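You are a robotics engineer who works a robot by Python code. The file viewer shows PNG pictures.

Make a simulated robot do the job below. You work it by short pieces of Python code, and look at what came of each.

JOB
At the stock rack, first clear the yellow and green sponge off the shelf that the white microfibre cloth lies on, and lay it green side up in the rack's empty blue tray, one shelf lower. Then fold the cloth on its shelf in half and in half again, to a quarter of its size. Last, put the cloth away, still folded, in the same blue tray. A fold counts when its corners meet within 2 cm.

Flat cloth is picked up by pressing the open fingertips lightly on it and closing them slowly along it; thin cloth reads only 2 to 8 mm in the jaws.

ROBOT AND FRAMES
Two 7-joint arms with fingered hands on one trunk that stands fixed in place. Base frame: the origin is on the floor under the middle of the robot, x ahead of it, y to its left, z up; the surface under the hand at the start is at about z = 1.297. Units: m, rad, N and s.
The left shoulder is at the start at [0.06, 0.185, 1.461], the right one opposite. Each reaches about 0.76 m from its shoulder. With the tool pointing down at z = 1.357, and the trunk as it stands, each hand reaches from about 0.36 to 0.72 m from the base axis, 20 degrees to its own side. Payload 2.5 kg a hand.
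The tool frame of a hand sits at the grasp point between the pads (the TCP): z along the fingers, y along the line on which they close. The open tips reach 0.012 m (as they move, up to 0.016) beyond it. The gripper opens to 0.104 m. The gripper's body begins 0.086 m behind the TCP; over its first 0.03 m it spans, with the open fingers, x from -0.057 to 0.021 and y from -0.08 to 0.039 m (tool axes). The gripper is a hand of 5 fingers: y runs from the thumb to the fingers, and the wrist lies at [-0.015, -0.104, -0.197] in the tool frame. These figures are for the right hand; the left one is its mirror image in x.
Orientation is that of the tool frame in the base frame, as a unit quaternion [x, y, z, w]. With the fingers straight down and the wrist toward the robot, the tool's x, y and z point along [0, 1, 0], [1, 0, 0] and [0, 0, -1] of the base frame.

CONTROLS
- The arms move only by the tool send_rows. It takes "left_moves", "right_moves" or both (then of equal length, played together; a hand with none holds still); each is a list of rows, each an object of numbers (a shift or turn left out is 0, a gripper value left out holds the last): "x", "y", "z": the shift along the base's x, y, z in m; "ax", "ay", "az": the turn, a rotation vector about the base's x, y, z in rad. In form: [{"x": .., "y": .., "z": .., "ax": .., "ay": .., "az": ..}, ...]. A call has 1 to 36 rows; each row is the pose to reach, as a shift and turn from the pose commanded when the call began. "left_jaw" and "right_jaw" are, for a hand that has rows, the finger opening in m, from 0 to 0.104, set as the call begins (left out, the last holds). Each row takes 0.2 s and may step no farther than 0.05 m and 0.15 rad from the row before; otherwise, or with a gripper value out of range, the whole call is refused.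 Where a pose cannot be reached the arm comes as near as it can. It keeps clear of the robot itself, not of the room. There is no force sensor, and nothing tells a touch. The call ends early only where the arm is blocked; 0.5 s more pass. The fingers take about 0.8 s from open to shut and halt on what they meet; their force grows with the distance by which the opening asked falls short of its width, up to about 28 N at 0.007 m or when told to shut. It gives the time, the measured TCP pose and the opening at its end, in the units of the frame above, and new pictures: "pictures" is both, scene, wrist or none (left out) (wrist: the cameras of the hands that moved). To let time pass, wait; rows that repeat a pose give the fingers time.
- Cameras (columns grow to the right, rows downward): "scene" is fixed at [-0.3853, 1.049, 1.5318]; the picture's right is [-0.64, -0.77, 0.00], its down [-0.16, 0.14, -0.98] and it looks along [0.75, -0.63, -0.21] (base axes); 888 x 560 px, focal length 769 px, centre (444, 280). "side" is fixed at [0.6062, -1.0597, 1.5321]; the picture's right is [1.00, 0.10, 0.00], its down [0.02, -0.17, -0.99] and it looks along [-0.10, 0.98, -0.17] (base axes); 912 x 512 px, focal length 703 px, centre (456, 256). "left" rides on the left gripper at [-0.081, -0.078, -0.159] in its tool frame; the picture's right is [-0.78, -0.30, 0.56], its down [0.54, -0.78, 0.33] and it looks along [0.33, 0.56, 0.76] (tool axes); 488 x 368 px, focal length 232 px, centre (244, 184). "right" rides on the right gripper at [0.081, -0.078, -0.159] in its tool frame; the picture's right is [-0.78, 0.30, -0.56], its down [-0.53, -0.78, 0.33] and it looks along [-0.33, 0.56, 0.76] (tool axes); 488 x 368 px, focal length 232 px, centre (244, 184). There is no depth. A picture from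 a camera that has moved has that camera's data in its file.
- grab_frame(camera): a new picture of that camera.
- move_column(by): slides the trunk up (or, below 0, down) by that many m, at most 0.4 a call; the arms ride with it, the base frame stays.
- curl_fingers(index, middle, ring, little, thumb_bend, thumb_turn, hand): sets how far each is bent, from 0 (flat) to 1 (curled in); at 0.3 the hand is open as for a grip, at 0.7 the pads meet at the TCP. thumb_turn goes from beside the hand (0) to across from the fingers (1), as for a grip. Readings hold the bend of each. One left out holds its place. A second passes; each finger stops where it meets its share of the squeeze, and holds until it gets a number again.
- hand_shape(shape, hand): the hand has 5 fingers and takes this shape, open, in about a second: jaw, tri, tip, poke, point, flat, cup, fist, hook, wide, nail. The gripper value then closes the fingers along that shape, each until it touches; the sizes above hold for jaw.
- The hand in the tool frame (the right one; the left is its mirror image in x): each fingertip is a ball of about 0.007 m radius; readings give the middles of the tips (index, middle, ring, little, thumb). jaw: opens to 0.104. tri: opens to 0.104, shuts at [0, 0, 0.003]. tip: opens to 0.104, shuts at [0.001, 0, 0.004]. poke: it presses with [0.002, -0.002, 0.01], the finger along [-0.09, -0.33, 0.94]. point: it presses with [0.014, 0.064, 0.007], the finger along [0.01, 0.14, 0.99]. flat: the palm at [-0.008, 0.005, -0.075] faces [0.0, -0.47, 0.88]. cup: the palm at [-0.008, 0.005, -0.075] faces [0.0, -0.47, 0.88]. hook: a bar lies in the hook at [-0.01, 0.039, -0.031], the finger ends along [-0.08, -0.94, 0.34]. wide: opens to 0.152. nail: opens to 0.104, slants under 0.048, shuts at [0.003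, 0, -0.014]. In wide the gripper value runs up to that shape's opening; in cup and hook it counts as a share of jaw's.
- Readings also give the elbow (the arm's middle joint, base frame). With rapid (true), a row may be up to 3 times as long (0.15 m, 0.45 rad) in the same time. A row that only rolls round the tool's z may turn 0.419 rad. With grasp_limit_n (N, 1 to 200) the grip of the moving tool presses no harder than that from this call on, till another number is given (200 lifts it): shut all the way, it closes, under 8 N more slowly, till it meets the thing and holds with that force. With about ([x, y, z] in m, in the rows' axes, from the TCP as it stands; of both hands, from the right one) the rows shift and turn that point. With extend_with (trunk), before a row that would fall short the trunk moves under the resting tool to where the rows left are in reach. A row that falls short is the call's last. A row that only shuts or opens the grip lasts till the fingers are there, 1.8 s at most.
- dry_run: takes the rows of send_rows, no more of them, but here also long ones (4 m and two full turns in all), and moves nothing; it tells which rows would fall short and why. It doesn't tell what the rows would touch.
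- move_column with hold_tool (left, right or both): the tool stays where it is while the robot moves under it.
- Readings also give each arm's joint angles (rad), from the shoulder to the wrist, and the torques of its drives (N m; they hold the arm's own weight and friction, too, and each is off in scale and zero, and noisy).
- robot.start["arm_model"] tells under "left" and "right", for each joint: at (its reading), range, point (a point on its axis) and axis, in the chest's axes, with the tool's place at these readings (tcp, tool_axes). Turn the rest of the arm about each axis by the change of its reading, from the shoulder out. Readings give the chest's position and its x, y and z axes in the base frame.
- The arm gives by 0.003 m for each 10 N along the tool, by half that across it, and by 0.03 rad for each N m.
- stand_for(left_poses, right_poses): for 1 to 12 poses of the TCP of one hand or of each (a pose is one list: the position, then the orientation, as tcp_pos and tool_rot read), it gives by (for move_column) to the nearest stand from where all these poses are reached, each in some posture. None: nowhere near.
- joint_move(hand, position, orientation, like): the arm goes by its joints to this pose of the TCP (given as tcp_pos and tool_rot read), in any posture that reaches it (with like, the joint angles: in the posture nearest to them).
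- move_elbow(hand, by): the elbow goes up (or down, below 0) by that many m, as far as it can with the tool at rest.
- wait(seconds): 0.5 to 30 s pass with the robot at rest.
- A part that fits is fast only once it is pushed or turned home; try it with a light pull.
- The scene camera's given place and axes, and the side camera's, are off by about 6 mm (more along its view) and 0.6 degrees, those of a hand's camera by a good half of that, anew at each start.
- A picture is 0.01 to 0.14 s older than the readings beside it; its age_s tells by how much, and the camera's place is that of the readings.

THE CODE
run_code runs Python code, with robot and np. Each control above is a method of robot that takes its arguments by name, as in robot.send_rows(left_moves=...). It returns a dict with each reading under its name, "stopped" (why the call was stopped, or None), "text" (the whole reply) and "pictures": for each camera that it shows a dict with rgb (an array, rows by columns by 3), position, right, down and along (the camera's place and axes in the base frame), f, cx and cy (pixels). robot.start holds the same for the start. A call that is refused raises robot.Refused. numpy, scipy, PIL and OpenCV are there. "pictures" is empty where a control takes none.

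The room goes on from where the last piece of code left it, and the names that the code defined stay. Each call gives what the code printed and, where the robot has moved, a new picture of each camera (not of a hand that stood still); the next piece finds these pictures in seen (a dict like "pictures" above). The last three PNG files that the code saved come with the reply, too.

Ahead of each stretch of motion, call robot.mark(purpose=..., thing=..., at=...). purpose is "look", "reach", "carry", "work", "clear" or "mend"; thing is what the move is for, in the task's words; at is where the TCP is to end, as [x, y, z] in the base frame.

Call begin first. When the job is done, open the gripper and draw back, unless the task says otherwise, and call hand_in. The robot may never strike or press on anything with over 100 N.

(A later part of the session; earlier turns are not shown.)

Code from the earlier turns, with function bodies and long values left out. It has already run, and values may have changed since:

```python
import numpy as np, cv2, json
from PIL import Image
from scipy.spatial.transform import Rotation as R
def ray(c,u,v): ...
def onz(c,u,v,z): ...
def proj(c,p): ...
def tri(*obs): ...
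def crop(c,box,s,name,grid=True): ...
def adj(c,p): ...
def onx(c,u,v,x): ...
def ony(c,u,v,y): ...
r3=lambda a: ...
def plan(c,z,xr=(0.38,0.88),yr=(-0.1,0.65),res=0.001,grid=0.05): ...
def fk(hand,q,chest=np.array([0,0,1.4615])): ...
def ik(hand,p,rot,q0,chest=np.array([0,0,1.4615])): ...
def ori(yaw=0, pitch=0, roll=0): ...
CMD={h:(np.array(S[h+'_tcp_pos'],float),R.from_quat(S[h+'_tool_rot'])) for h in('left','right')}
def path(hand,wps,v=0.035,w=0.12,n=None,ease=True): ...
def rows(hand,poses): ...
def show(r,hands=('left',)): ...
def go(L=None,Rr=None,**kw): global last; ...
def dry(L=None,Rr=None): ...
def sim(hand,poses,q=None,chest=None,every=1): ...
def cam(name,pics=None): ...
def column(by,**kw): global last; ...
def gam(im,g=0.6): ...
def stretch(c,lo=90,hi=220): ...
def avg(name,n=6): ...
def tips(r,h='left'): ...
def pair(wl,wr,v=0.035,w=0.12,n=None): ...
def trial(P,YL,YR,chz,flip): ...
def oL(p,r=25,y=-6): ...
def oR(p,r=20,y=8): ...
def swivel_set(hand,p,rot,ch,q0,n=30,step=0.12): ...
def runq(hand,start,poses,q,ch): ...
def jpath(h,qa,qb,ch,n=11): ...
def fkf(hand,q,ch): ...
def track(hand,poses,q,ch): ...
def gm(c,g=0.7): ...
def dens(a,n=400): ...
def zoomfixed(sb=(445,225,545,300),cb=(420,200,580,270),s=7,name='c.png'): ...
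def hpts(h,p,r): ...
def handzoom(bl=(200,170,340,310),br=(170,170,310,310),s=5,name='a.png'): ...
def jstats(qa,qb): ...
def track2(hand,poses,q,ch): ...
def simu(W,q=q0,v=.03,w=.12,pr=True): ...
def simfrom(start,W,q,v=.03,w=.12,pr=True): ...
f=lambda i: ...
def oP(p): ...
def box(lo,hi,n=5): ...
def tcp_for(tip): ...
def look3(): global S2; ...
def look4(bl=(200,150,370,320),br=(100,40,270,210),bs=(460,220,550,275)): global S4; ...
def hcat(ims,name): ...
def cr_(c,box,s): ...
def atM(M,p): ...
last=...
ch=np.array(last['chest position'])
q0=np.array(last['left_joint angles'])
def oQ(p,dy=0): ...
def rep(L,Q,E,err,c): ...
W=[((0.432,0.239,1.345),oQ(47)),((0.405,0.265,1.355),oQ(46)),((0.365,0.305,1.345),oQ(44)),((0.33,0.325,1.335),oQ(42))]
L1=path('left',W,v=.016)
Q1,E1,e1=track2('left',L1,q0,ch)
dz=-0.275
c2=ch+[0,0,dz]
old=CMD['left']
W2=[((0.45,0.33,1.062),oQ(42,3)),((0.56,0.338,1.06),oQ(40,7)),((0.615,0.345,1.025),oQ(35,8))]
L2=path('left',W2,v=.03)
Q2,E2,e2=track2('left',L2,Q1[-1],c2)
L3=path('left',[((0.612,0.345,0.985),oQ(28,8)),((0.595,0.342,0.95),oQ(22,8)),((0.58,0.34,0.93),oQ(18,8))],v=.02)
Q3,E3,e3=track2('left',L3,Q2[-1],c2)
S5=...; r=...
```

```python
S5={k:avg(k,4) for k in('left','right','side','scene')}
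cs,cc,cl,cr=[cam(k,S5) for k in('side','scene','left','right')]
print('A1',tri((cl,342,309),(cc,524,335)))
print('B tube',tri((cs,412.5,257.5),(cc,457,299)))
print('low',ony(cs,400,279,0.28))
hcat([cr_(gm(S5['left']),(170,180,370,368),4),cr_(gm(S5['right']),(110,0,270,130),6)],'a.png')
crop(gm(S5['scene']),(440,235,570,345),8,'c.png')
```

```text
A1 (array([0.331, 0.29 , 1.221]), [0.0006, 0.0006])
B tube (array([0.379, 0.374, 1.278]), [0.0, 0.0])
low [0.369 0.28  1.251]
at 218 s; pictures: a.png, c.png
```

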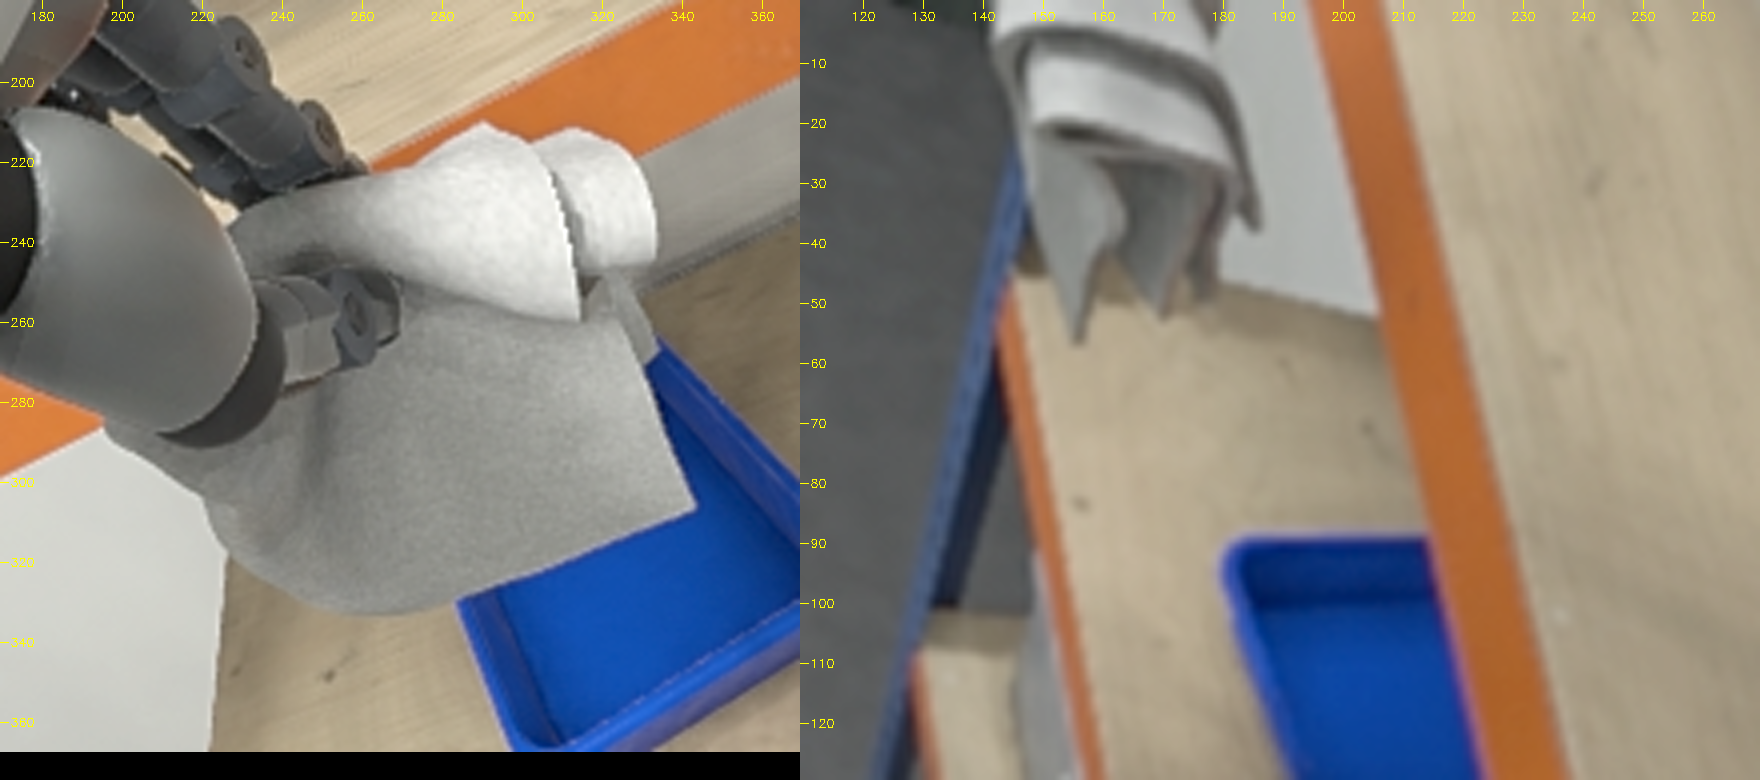

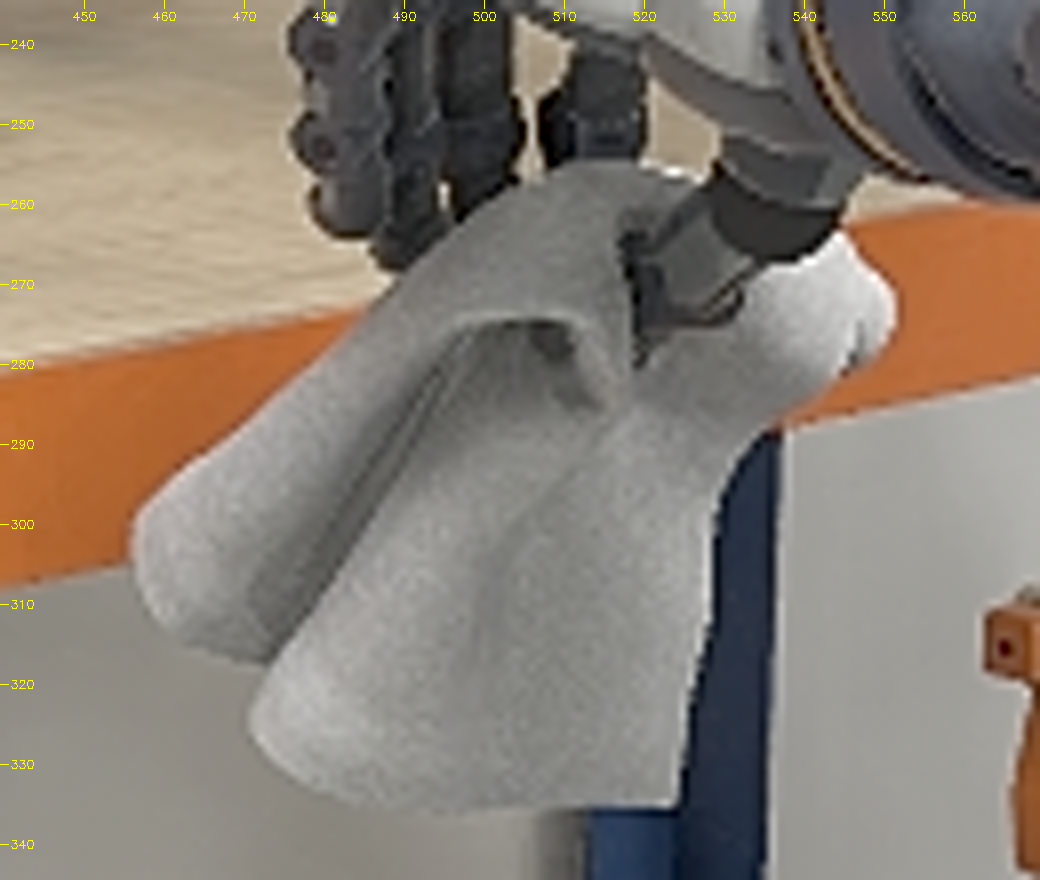

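```python
robot.mark(purpose='carry',thing='white microfibre cloth',at=[0.56,0.338,0.93])
r=column(-0.26)
S6={k:avg(k,3) for k in('left','right','side','scene')}
cl=cam('left',S6)
Image.fromarray(np.hstack([gam(plan(cam(k,S6),0.899,xr=(0.44,0.82),yr=(0.2,0.5),res=0.0007,grid=0.05),.7) for k in('left','right','scene')])).save('a.png')
```

```text
t 222.1 stopped None chest [0.0004, 0.0009, 1.2786]
left tcp [0.3303, 0.3257, 1.0758] cmd [0.33  0.325 1.075] roterr [0.003 0.001 0.002] w 0.0012 elbow [-0.1147, 0.3042, 1.1106]
  q [-0.857, 0.396, 0.883, 2.311, 1.78, -0.614, -0.775] tau [-0.26, 3.0, 2.88, 2.78, 0.55, 0.61, -0.04]
right tcp [0.3117, -0.0416, 1.1592] cmd [ 0.31 -0.04  1.16] roterr [-0.001  0.003  0.001] w 0.0 elbow [0.2535, -0.3702, 1.3146]
  q [1.74, 0.831, -1.326, 2.377, 1.555, -1.314, 0.731] tau [7.08, -0.56, 3.02, -1.13, -0.59, 0.63, 0.01]
at 223 s; pictures: scene, right, left, side, a.png
```

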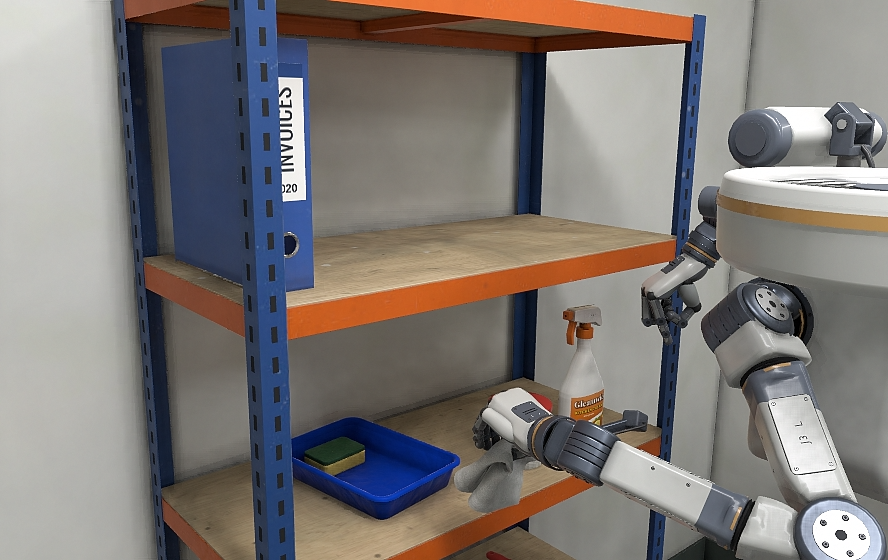

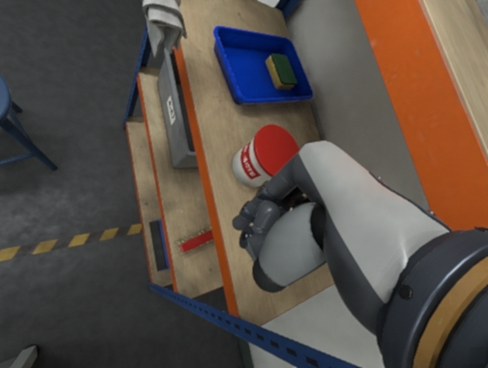

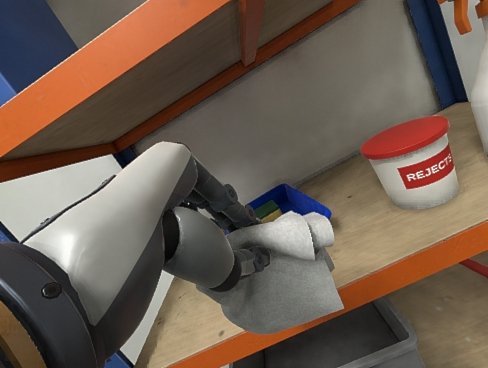

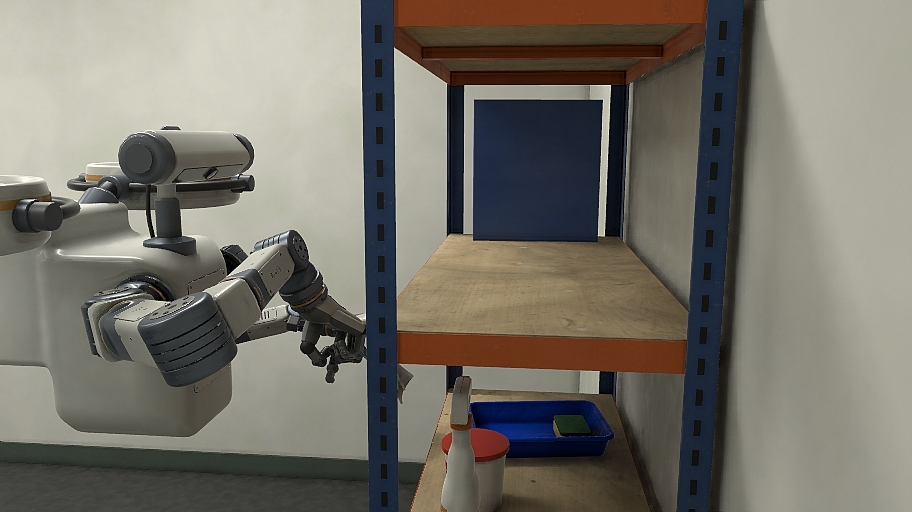

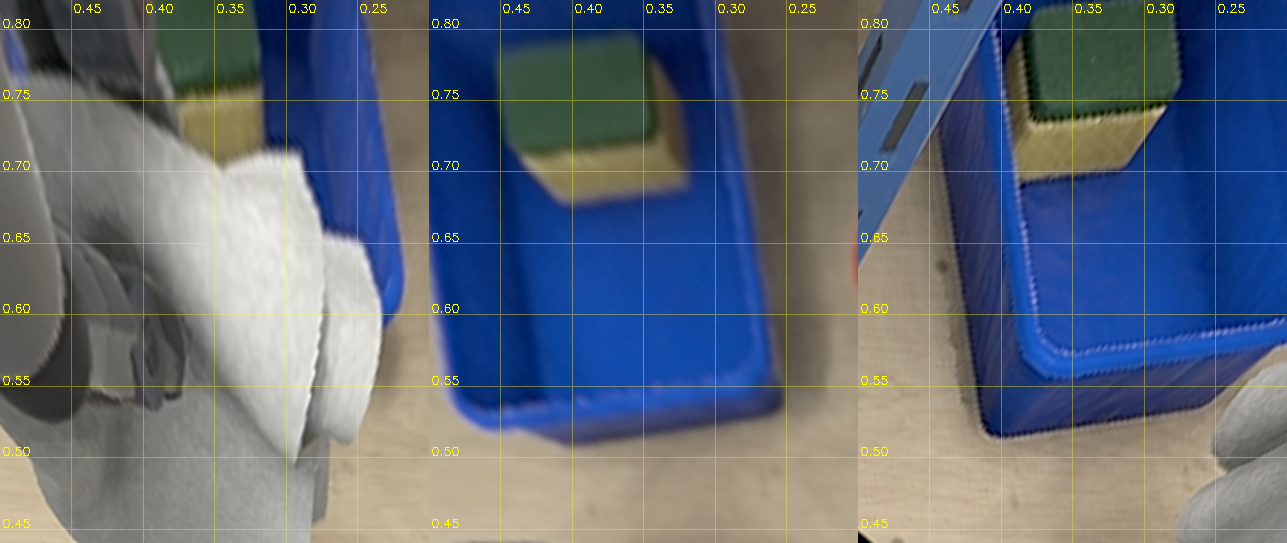

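```python
ch=np.array(last['chest position']);q0=np.array(last['left_joint angles'])
W2=[((0.46,0.328,1.078),oQ(43,3)),((0.555,0.335,1.074),oQ(45,7)),((0.628,0.344,1.052),oQ(47,8)),((0.651,0.347,1.024),oQ(47,8))]
L2=path('left',W2,v=.028)
old=CMD['left'];CMD['left']=L2[-1]
W3=[((0.643,0.346,1.012),oQ(47,8)),((0.620,0.343,0.999),oQ(46,8)),((0.600,0.340,0.982),oQ(44,8)),((0.585,0.338,0.962),oQ(41,8))]
L3=path('left',W3,v=.011)
CMD['left']=old
Q2,E2,e2=track2('left',L2+L3,q0,ch);rep(L2+L3,Q2,E2,e2,ch)
r=dry(L2+L3)
def lookT(bl=(190,150,390,330),br=(200,15,330,115)):
    global S6
    S6={k:avg(k,4) for k in('left','right','side','scene')}
    hcat([cr_(gm(S6['left']),bl,4),cr_(gm(S6['right']),br,7)],'a.png')
    crop(gm(S6['side']),(465,375,620,465),8,'b.png')
    crop(gm(S6['scene']),(290,400,470,525),7,'c.png')
if 'would fall short' not in r['text']:
    robot.mark(purpose='carry',thing='white microfibre cloth',at=[0.585,0.338,0.93])
    r=go(L2+L3);print(tips(r));lookT()
```

```text
[0.341 0.325 1.076] [-0.836  0.435  0.849  2.299  1.737 -0.58  -0.733] el [-0.108  0.313  1.109] wr [0.139 0.388 1.147] 0.0000 ws 0.254
[0.363 0.325 1.077] [-0.794  0.517  0.788  2.274  1.635 -0.515 -0.621] el [-0.092  0.332  1.109] wr [0.16  0.386 1.148] 0.0000 ws 0.260
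[0.388 0.326 1.077] [-0.725  0.603  0.712  2.235  1.499 -0.46  -0.478] el [-0.071  0.35   1.108] wr [0.184 0.385 1.148] 0.0002 ws 0.269
[0.414 0.326 1.078] [-0.626  0.663  0.63   2.185  1.359 -0.443 -0.342] el [-0.047  0.361  1.102] wr [0.209 0.383 1.148] 0.0002 ws 0.280
[0.439 0.327 1.078] [-0.504  0.695  0.545  2.126  1.242 -0.452 -0.243] el [-0.022  0.367  1.095] wr [0.233 0.382 1.147] 0.0001 ws 0.294
[0.464 0.328 1.078] [-0.374  0.709  0.458  2.06   1.148 -0.468 -0.179] el [0.004 0.368 1.087] wr [0.258 0.381 1.146] 0.0001 ws 0.308
[0.49  0.33  1.078] [-0.245  0.701  0.374  1.989  1.063 -0.48  -0.138] el [0.03  0.366 1.078] wr [0.282 0.378 1.144] 0.0001 ws 0.323
[0.515 0.331 1.077] [-0.121  0.686  0.296  1.907  1.    -0.483 -0.121] el [0.055 0.361 1.072] wr [0.306 0.376 1.141] 0.0001 ws 0.340
[0.54  0.334 1.075] [-0.006  0.665  0.226  1.817  0.954 -0.477 -0.122] el [0.079 0.356 1.069] wr [0.329 0.374 1.138] 0.0000 ws 0.358
[0.565 0.336 1.073] [ 0.101  0.651  0.157  1.715  0.939 -0.453 -0.145] el [0.102 0.352 1.069] wr [0.353 0.374 1.133] 0.0000 ws 0.378
[0.591 0.339 1.067] [ 0.207  0.651  0.073  1.586  0.979 -0.398 -0.204] el [0.124 0.351 1.073] wr [0.378 0.376 1.125] 0.0001 ws 0.401
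[0.615 0.342 1.059] [ 0.308  0.659 -0.028  1.443  1.071 -0.32  -0.296] el [0.144 0.351 1.081] wr [0.401 0.377 1.114] 0.0000 ws 0.425
[0.635 0.345 1.047] [ 0.401  0.68  -0.155  1.302  1.25  -0.227 -0.441] el [0.161 0.353 1.091] wr [0.421 0.379 1.101] 0.0002 ws 0.447
[0.646 0.346 1.032] [ 0.46   0.67  -0.225  1.19   1.546 -0.184 -0.733] el [0.173 0.35  1.095] wr [0.432 0.381 1.086] 0.0000 ws 0.462
[0.651 0.347 1.024] [ 0.475  0.615 -0.173  1.131  1.649 -0.22  -0.911] el [0.18  0.339 1.09 ] wr [0.437 0.381 1.078] 0.0001 ws 0.470
[0.649 0.347 1.02 ] [ 0.462  0.604 -0.155  1.131  1.668 -0.225 -0.946] el [0.178 0.337 1.087] wr [0.435 0.381 1.074] 0.0001 ws 0.470
[0.644 0.346 1.013] [ 0.435  0.589 -0.126  1.139  1.694 -0.231 -0.995] el [0.174 0.334 1.082] wr [0.43  0.38  1.067] 0.0000 ws 0.469
[0.637 0.345 1.007] [ 0.399  0.599 -0.126  1.171  1.69  -0.219 -0.978] el [0.166 0.336 1.08 ] wr [0.423 0.38  1.063] 0.0000 ws 0.465
[0.627 0.344 1.003] [ 0.358  0.623 -0.138  1.215  1.674 -0.195 -0.929] el [0.156 0.341 1.079] wr [0.414 0.378 1.06 ] 0.0000 ws 0.459
[0.619 0.343 0.998] [ 0.32   0.644 -0.149  1.252  1.658 -0.172 -0.887] el [0.148 0.346 1.078] wr [0.406 0.377 1.056] 0.0000 ws 0.454
[0.611 0.342 0.992] [ 0.289  0.67  -0.172  1.282  1.632 -0.147 -0.825] el [0.14  0.351 1.079] wr [0.398 0.376 1.053] 0.0000 ws 0.449
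[0.604 0.341 0.986] [ 0.262  0.692 -0.191  1.305  1.606 -0.124 -0.77 ] el [0.134 0.355 1.08 ] wr [0.392 0.375 1.049] 0.0000 ws 0.446
[0.597 0.34  0.979] [ 0.241  0.717 -0.218  1.323  1.564 -0.102 -0.694] el [0.129 0.36  1.083] wr [0.386 0.374 1.045] 0.0001 ws 0.444
[0.591 0.339 0.971] [ 0.223  0.732 -0.233  1.335  1.469 -0.093 -0.579] el [0.124 0.363 1.084] wr [0.382 0.374 1.042] 0.0000 ws 0.442
[0.587 0.338 0.965] [ 0.208  0.726 -0.221  1.34   1.421 -0.104 -0.537] el [0.122 0.362 1.082] wr [0.379 0.374 1.039] 0.0002 ws 0.441
[0.585 0.338 0.962] [ 0.201  0.721 -0.214  1.341  1.403 -0.11  -0.524] el [0.121 0.361 1.081] wr [0.377 0.373 1.038] 0.0000 ws 0.441
every row is in reach
left fingertips at the last pose, as now bent (base frame): [[0.586, 0.332, 0.961], [0.588, 0.347, 0.958], [0.587, 0.365, 0.957], [0.58, 0.381, 0.966], [0.569, 0.335, 0.943]]
t 228.4 stopped None chest [0.0004, 0.0009, 1.2788]
left tcp [0.5855, 0.3389, 0.9623] cmd [0.585 0.338 0.962] roterr [0.    0.003 0.   ] w 0.0001 elbow [0.1202, 0.3636, 1.0871]
  q [0.213, 0.745, -0.251, 1.335, 1.414, -0.089, -0.504] tau [6.99, 5.98, 4.08, 3.6, 0.0, 0.77, 0.04]
[[0.586 0.333 0.959]
 [0.589 0.349 0.958]
 [0.587 0.366 0.958]
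 [0.581 0.382 0.967]
 [0.57  0.337 0.944]]
at 229 s; pictures: scene, left, side, a.png, b.png, c.png
```

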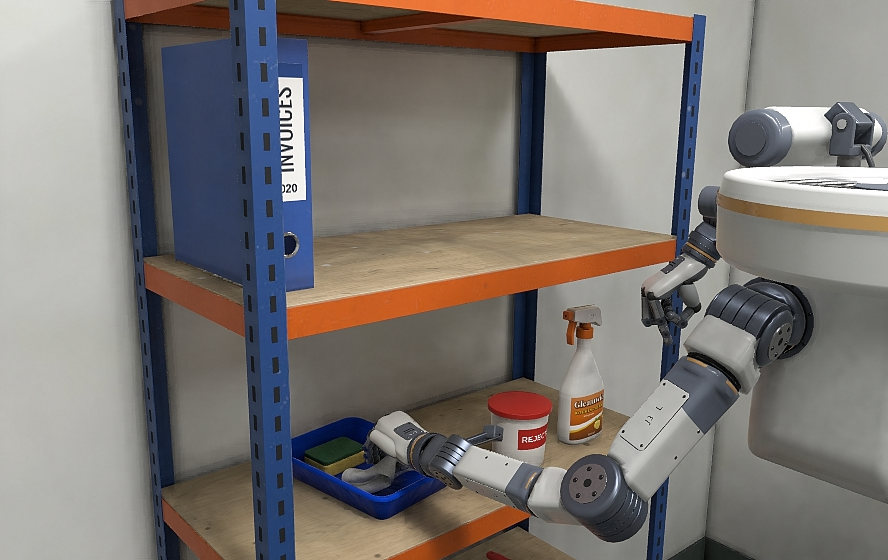

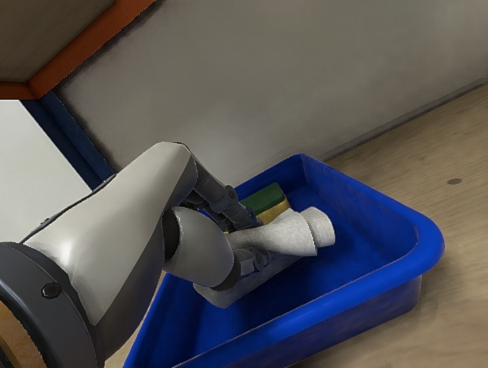

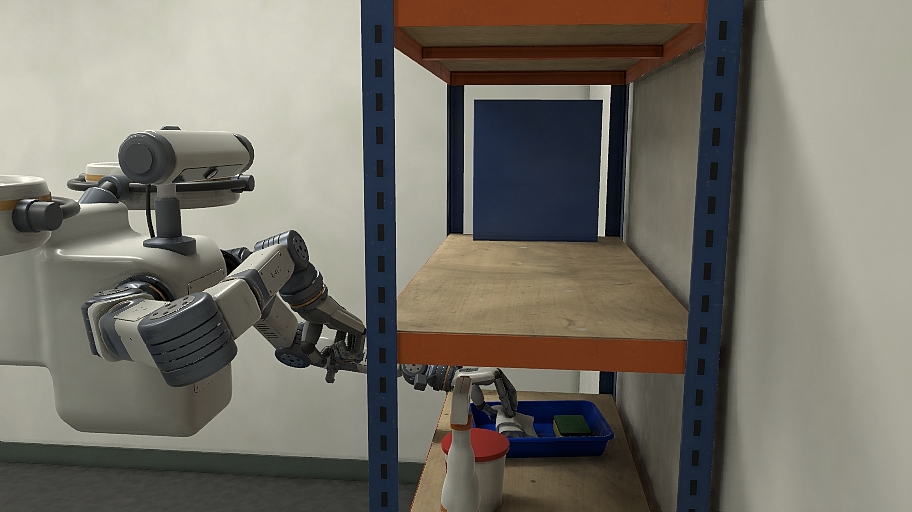

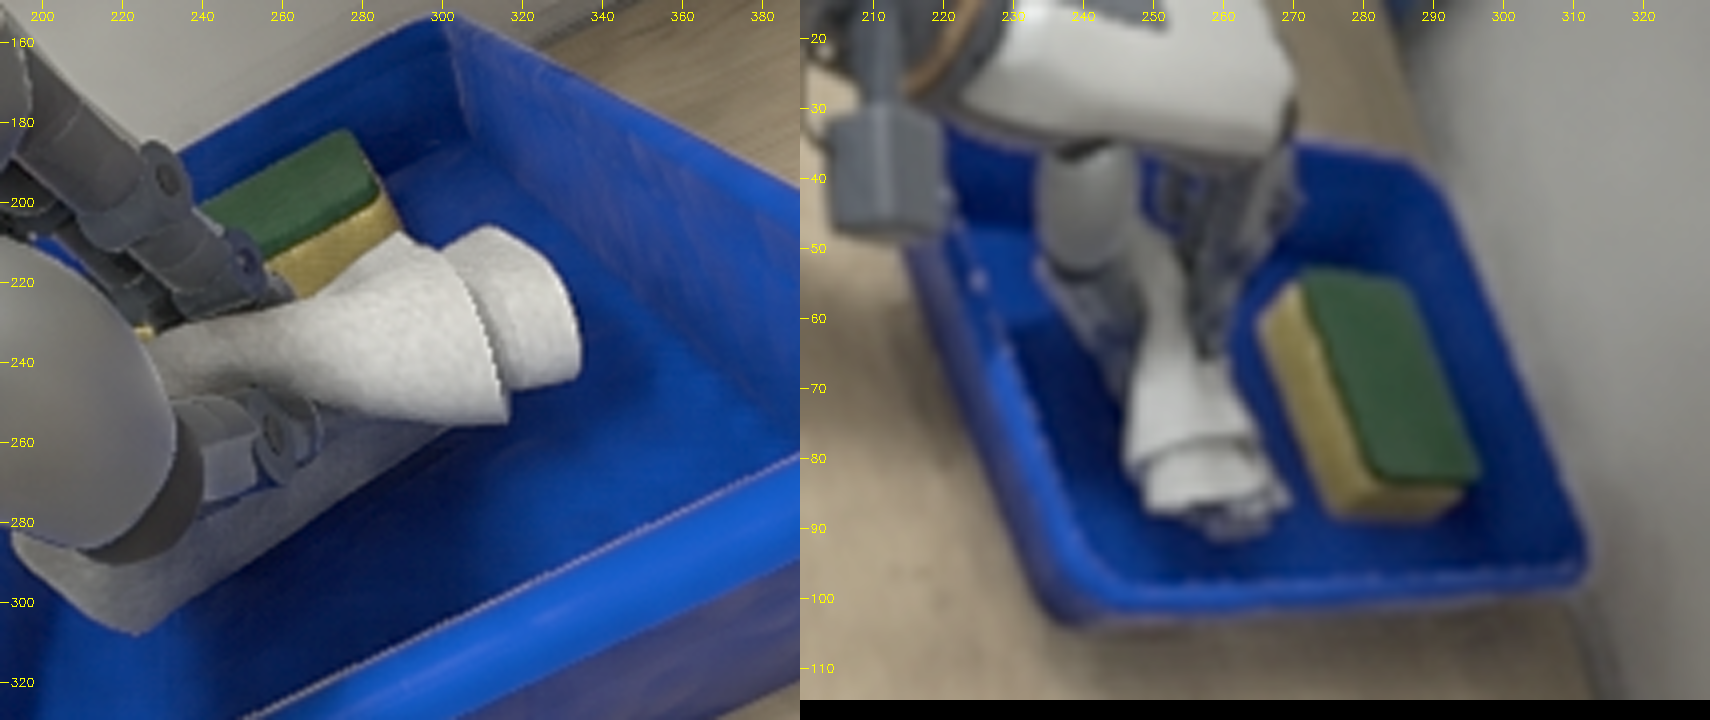

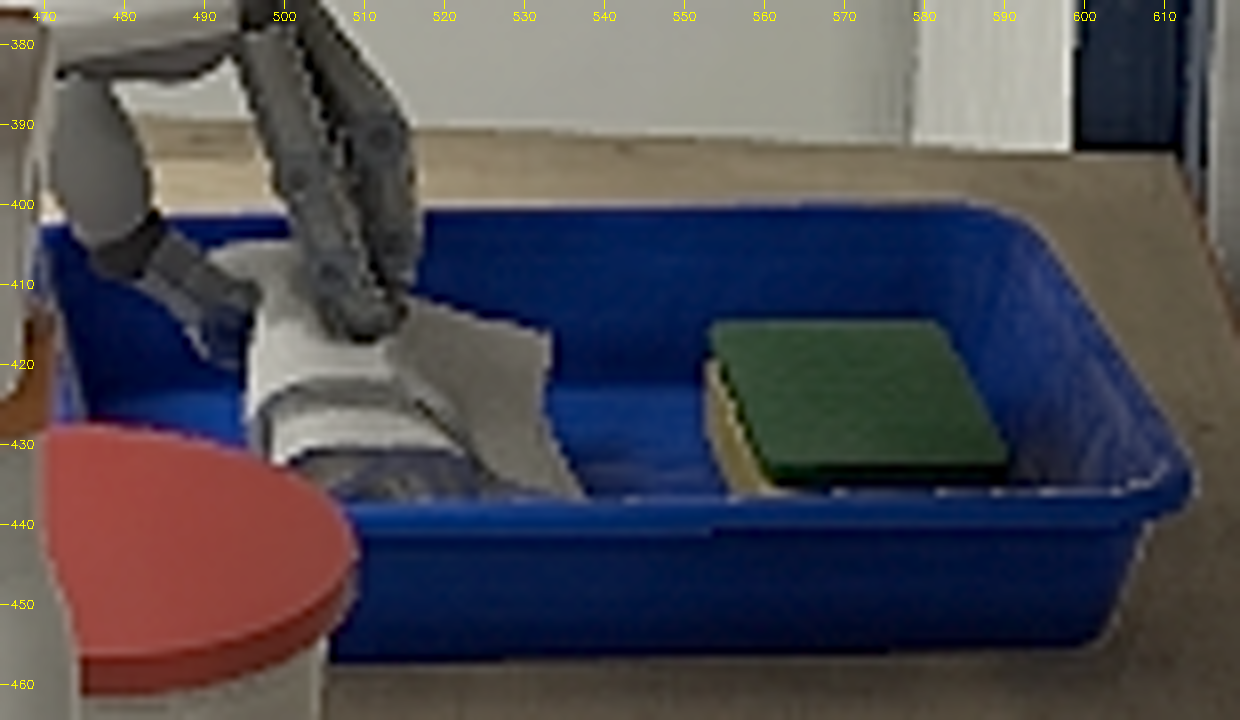

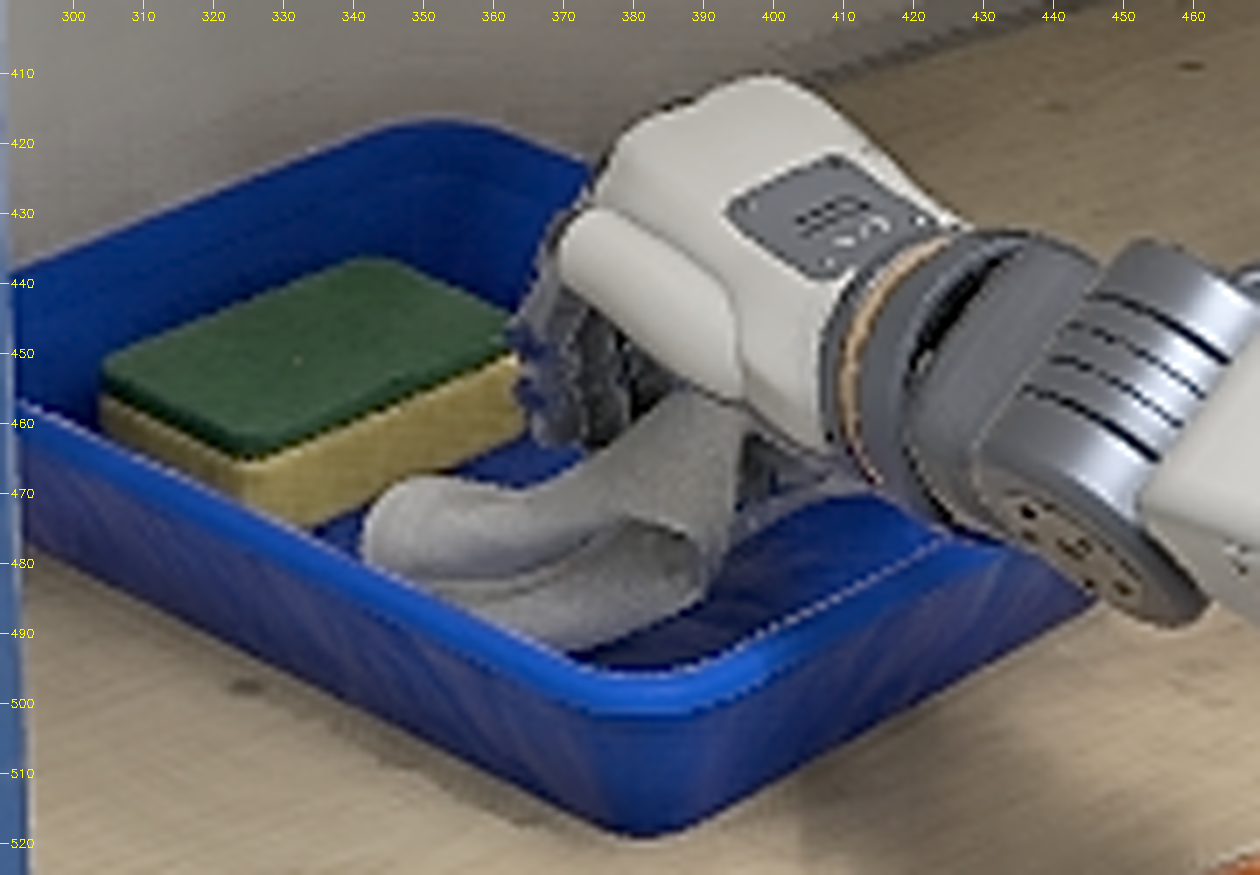

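```python
ch=np.array(last['chest position']);q0=np.array(last['left_joint angles'])
L4=path('left',[((0.581,0.3375,0.952),oQ(33,8)),((0.578,0.337,0.942),oQ(20,8))],v=.008,w=.07)
Q2,E2,e2=track2('left',L4,q0,ch);rep(L4,Q2,E2,e2,ch)
r=dry(L4)
if 'would fall short' not in r['text']:
    r=go(L4);print(tips(r));lookT(bl=(220,150,370,300))
```

```text
[0.584 0.338 0.96 ] [ 0.199  0.698 -0.175  1.346  1.272 -0.164 -0.419] el [0.121 0.357 1.078] wr [0.379 0.373 1.041] 0.0000 ws 0.440
[0.583 0.338 0.956] [ 0.201  0.659 -0.112  1.353  1.142 -0.263 -0.333] el [0.123 0.349 1.072] wr [0.381 0.374 1.047] 0.0000 ws 0.439
[0.581 0.338 0.952] [ 0.216  0.638 -0.078  1.357  1.047 -0.356 -0.258] el [0.127 0.346 1.07 ] wr [0.385 0.374 1.054] 0.0000 ws 0.438
[0.58  0.337 0.949] [ 0.238  0.63  -0.065  1.356  0.982 -0.439 -0.197] el [0.131 0.344 1.071] wr [0.39  0.375 1.061] 0.0002 ws 0.439
[0.579 0.337 0.946] [ 0.266  0.63  -0.066  1.348  0.94  -0.515 -0.148] el [0.137 0.344 1.073] wr [0.396 0.376 1.069] 0.0001 ws 0.440
[0.578 0.337 0.944] [ 0.299  0.633 -0.074  1.335  0.912 -0.587 -0.108] el [0.144 0.344 1.076] wr [0.403 0.377 1.076] 0.0001 ws 0.442
[0.578 0.337 0.943] [ 0.325  0.635 -0.084  1.322  0.898 -0.636 -0.086] el [0.149 0.345 1.078] wr [0.408 0.377 1.082] 0.0000 ws 0.444
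[0.578 0.337 0.942] [ 0.339  0.637 -0.089  1.315  0.893 -0.661 -0.075] el [0.152 0.345 1.08 ] wr [0.41  0.378 1.084] 0.0001 ws 0.445
every row is in reach
left fingertips at the last pose, as now bent (base frame): [[0.577, 0.33, 0.94], [0.579, 0.347, 0.936], [0.578, 0.363, 0.936], [0.575, 0.38, 0.945], [0.557, 0.334, 0.93]]
t 230.6 stopped None chest [0.0004, 0.0009, 1.2788]
left tcp [0.5773, 0.3379, 0.9424] cmd [0.578 0.337 0.942] roterr [ 0.004 -0.003 -0.003] w 0.0001 elbow [0.1503, 0.3443, 1.0828]
  q [0.339, 0.648, -0.101, 1.312, 0.902, -0.648, -0.075] tau [7.77, 5.59, 3.36, 4.04, 0.04, 0.91, 0.04]
[[0.576 0.331 0.941]
 [0.579 0.348 0.937]
 [0.577 0.365 0.936]
 [0.574 0.381 0.947]
 [0.556 0.336 0.931]]
at 231 s; pictures: scene, left, side, a.png, b.png, c.png
```

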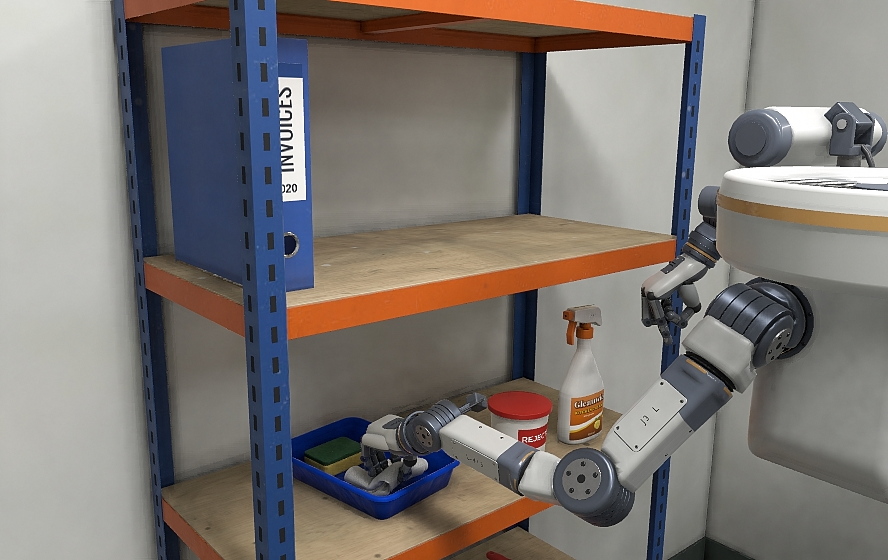

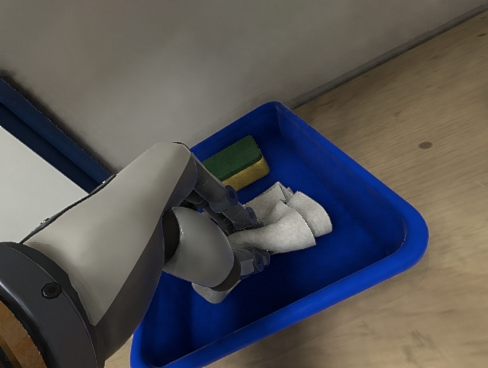

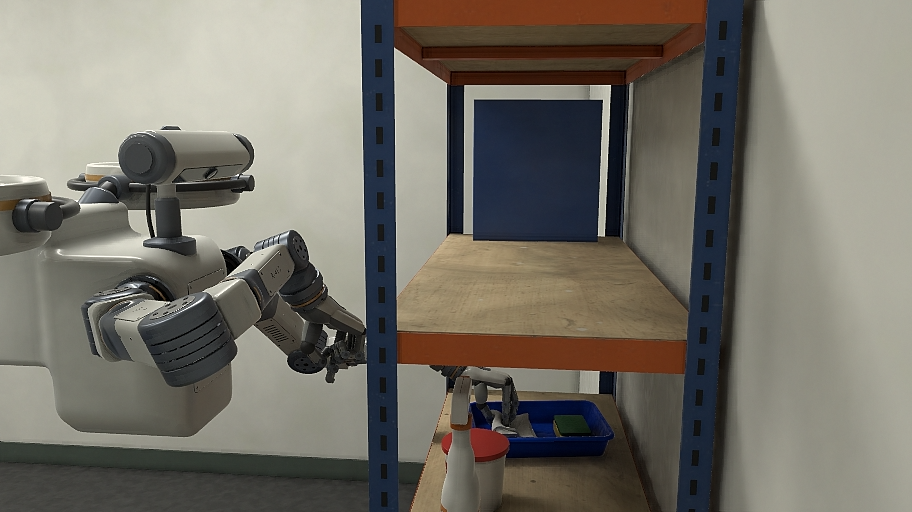

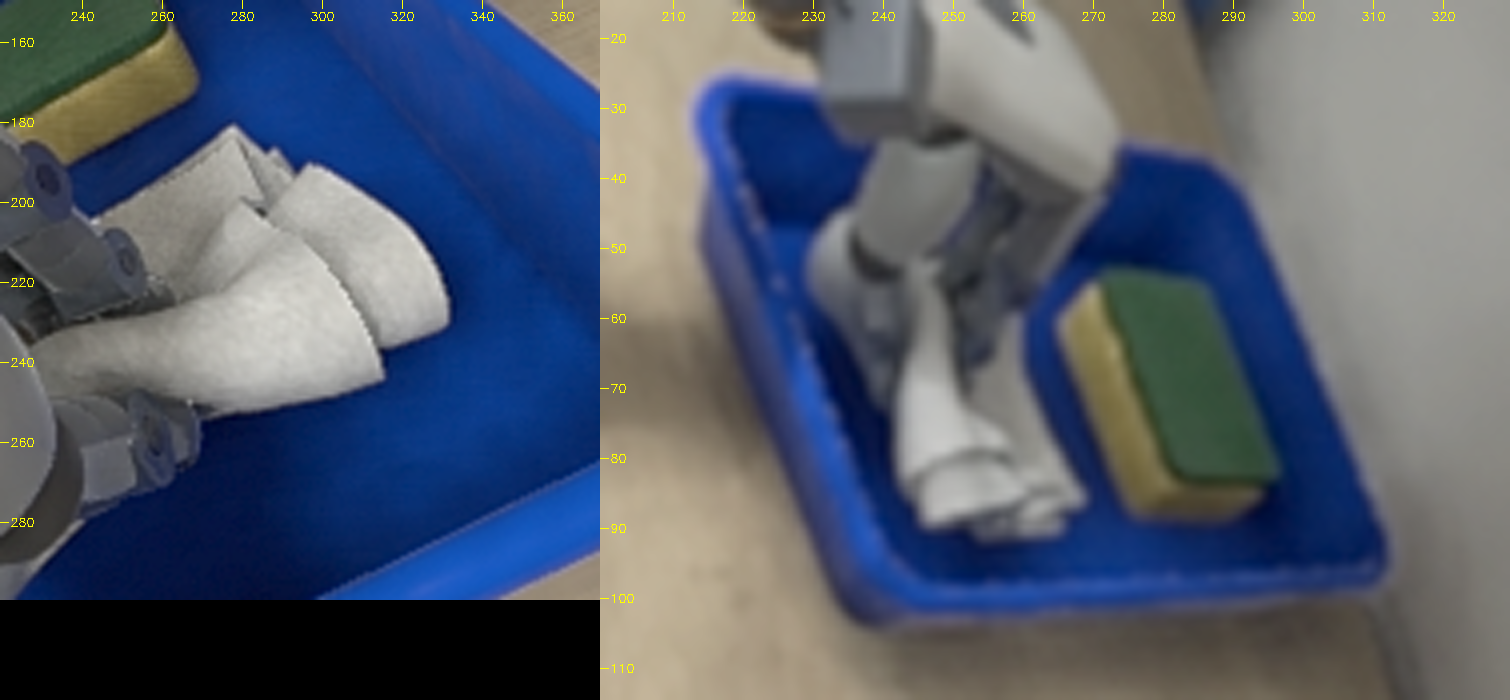

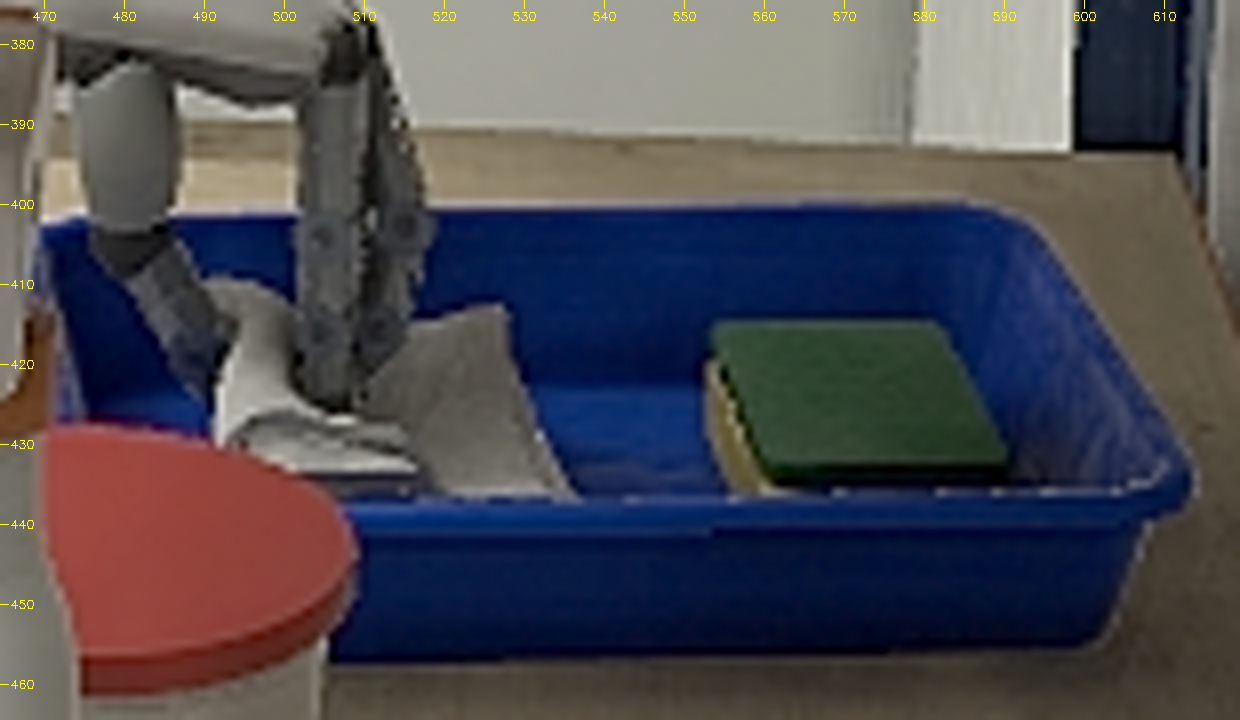

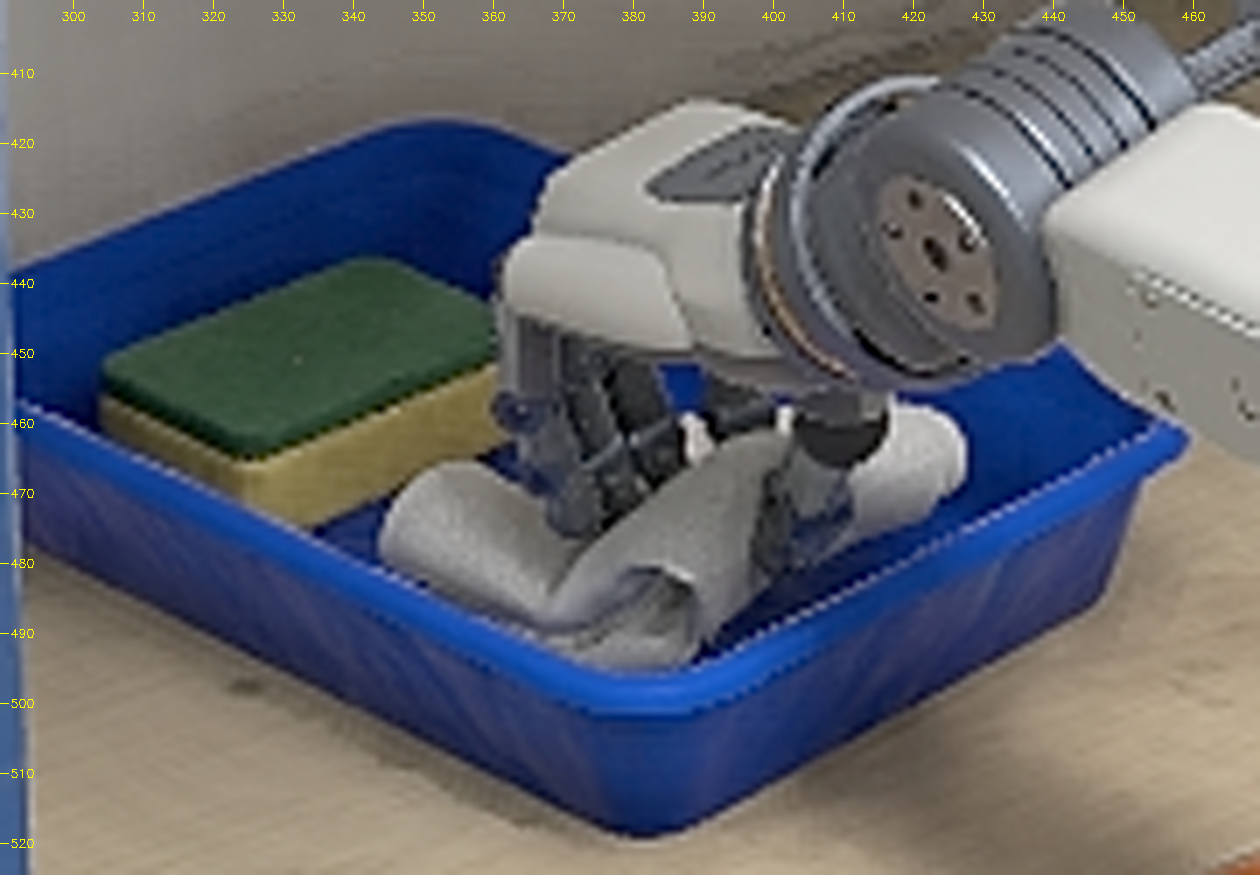

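```python
S6={k:avg(k,10) for k in('left','right','side','scene')}
hcat([cr_(gm(S6['left']),(255,170,315,225),14),cr_(gm(S6['right']),(238,68,278,100),22)],'a.png')
cs,cc,cl,cr=[cam(k,S6) for k in('side','scene','left','right')]
print(cl['position'],cr['position'])
Image.fromarray(np.hstack([gam(plan(c,0.912,xr=(0.52,0.72),yr=(0.24,0.44),res=0.0004),.7) for c in(cl,cr)])).save('b.png')
```

```text
[0.451 0.281 1.075] [ 0.202 -0.038  1.326]
at 231 s; pictures: a.png, b.png
```

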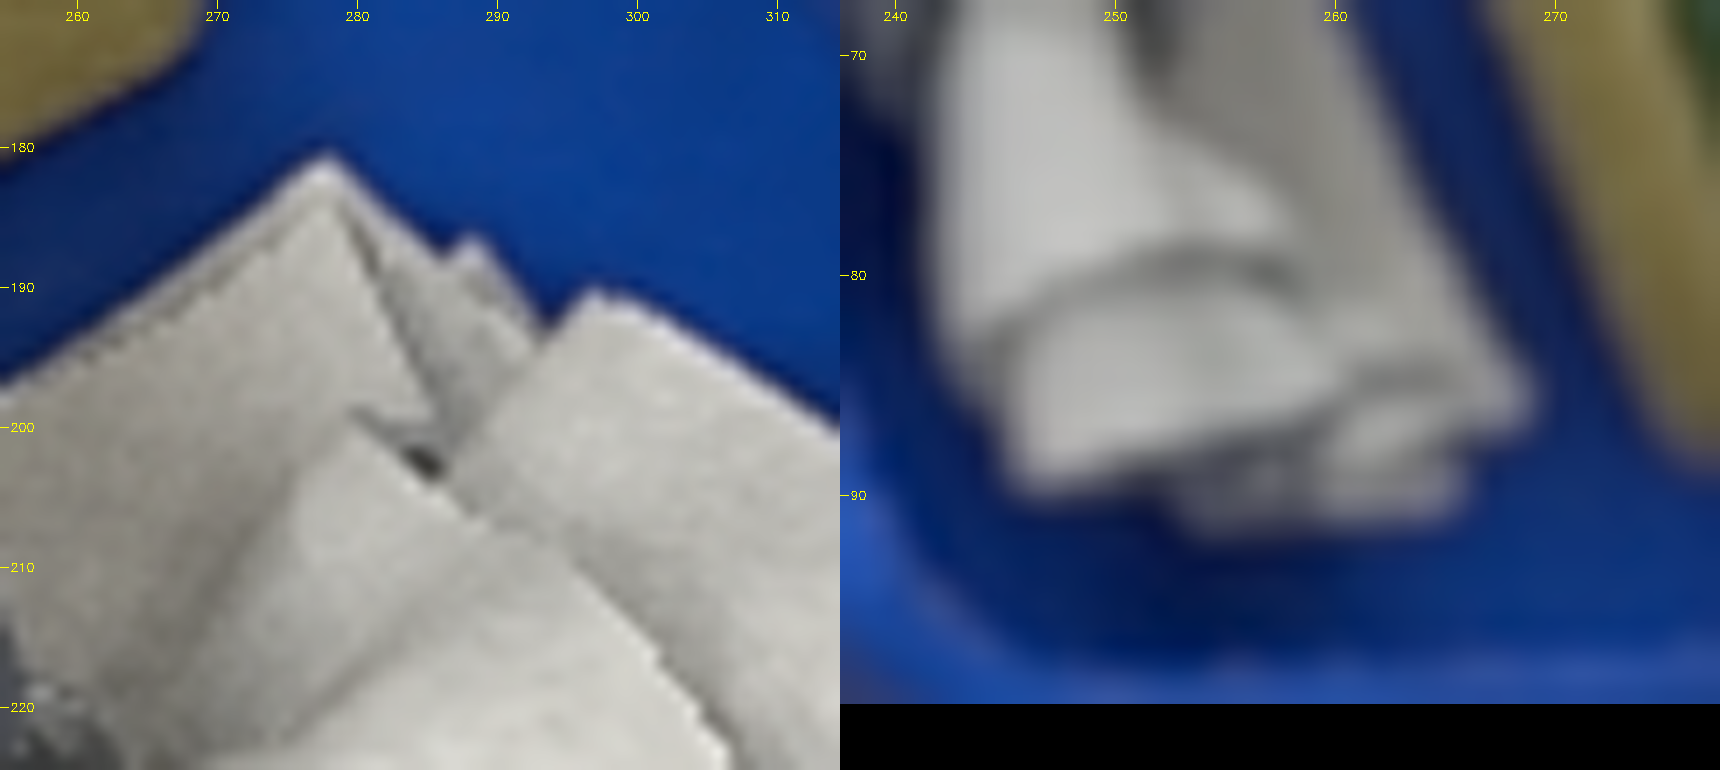

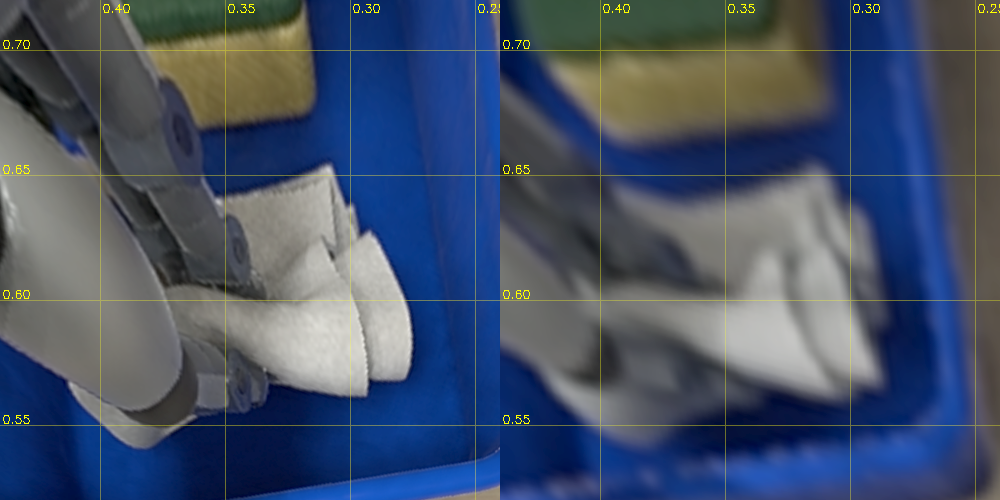

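```python
print('B2',tri((cl,277.8,181.3),(cr,268.5,85.8)))
print('A2',tri((cl,288.3,186.8),(cr,265.5,90.2)))
for z in(0.907,0.913,0.918): print(z,'B1',onz(cl,278,184,z),'B2',onz(cl,277.8,181,z),'A2',onz(cl,288.3,186.7,z))
print('sponge corner',onz(cl,269,171,0.899),onz(cr,276.5,88.5,0.899))
Image.fromarray(gam(plan(cl,0.945,xr=(0.46,0.66),yr=(0.22,0.46),res=0.0004,grid=0.02),.6)).save('a.png')
```

```text
B2 (array([0.645, 0.307, 0.918]), [0.0003, 0.0003])
A2 (array([0.64 , 0.299, 0.908]), [0.0009, 0.0009])
0.907 B1 [0.655 0.31  0.907] B2 [0.66  0.309 0.907] A2 [0.644 0.3   0.907]
0.913 B1 [0.648 0.309 0.913] B2 [0.653 0.308 0.913] A2 [0.637 0.299 0.913]
0.918 B1 [0.642 0.308 0.918] B2 [0.646 0.307 0.918] A2 [0.631 0.298 0.918]
sponge corner [0.696 0.318 0.899] [0.695 0.318 0.899]
at 231 s; pictures: a.png
```

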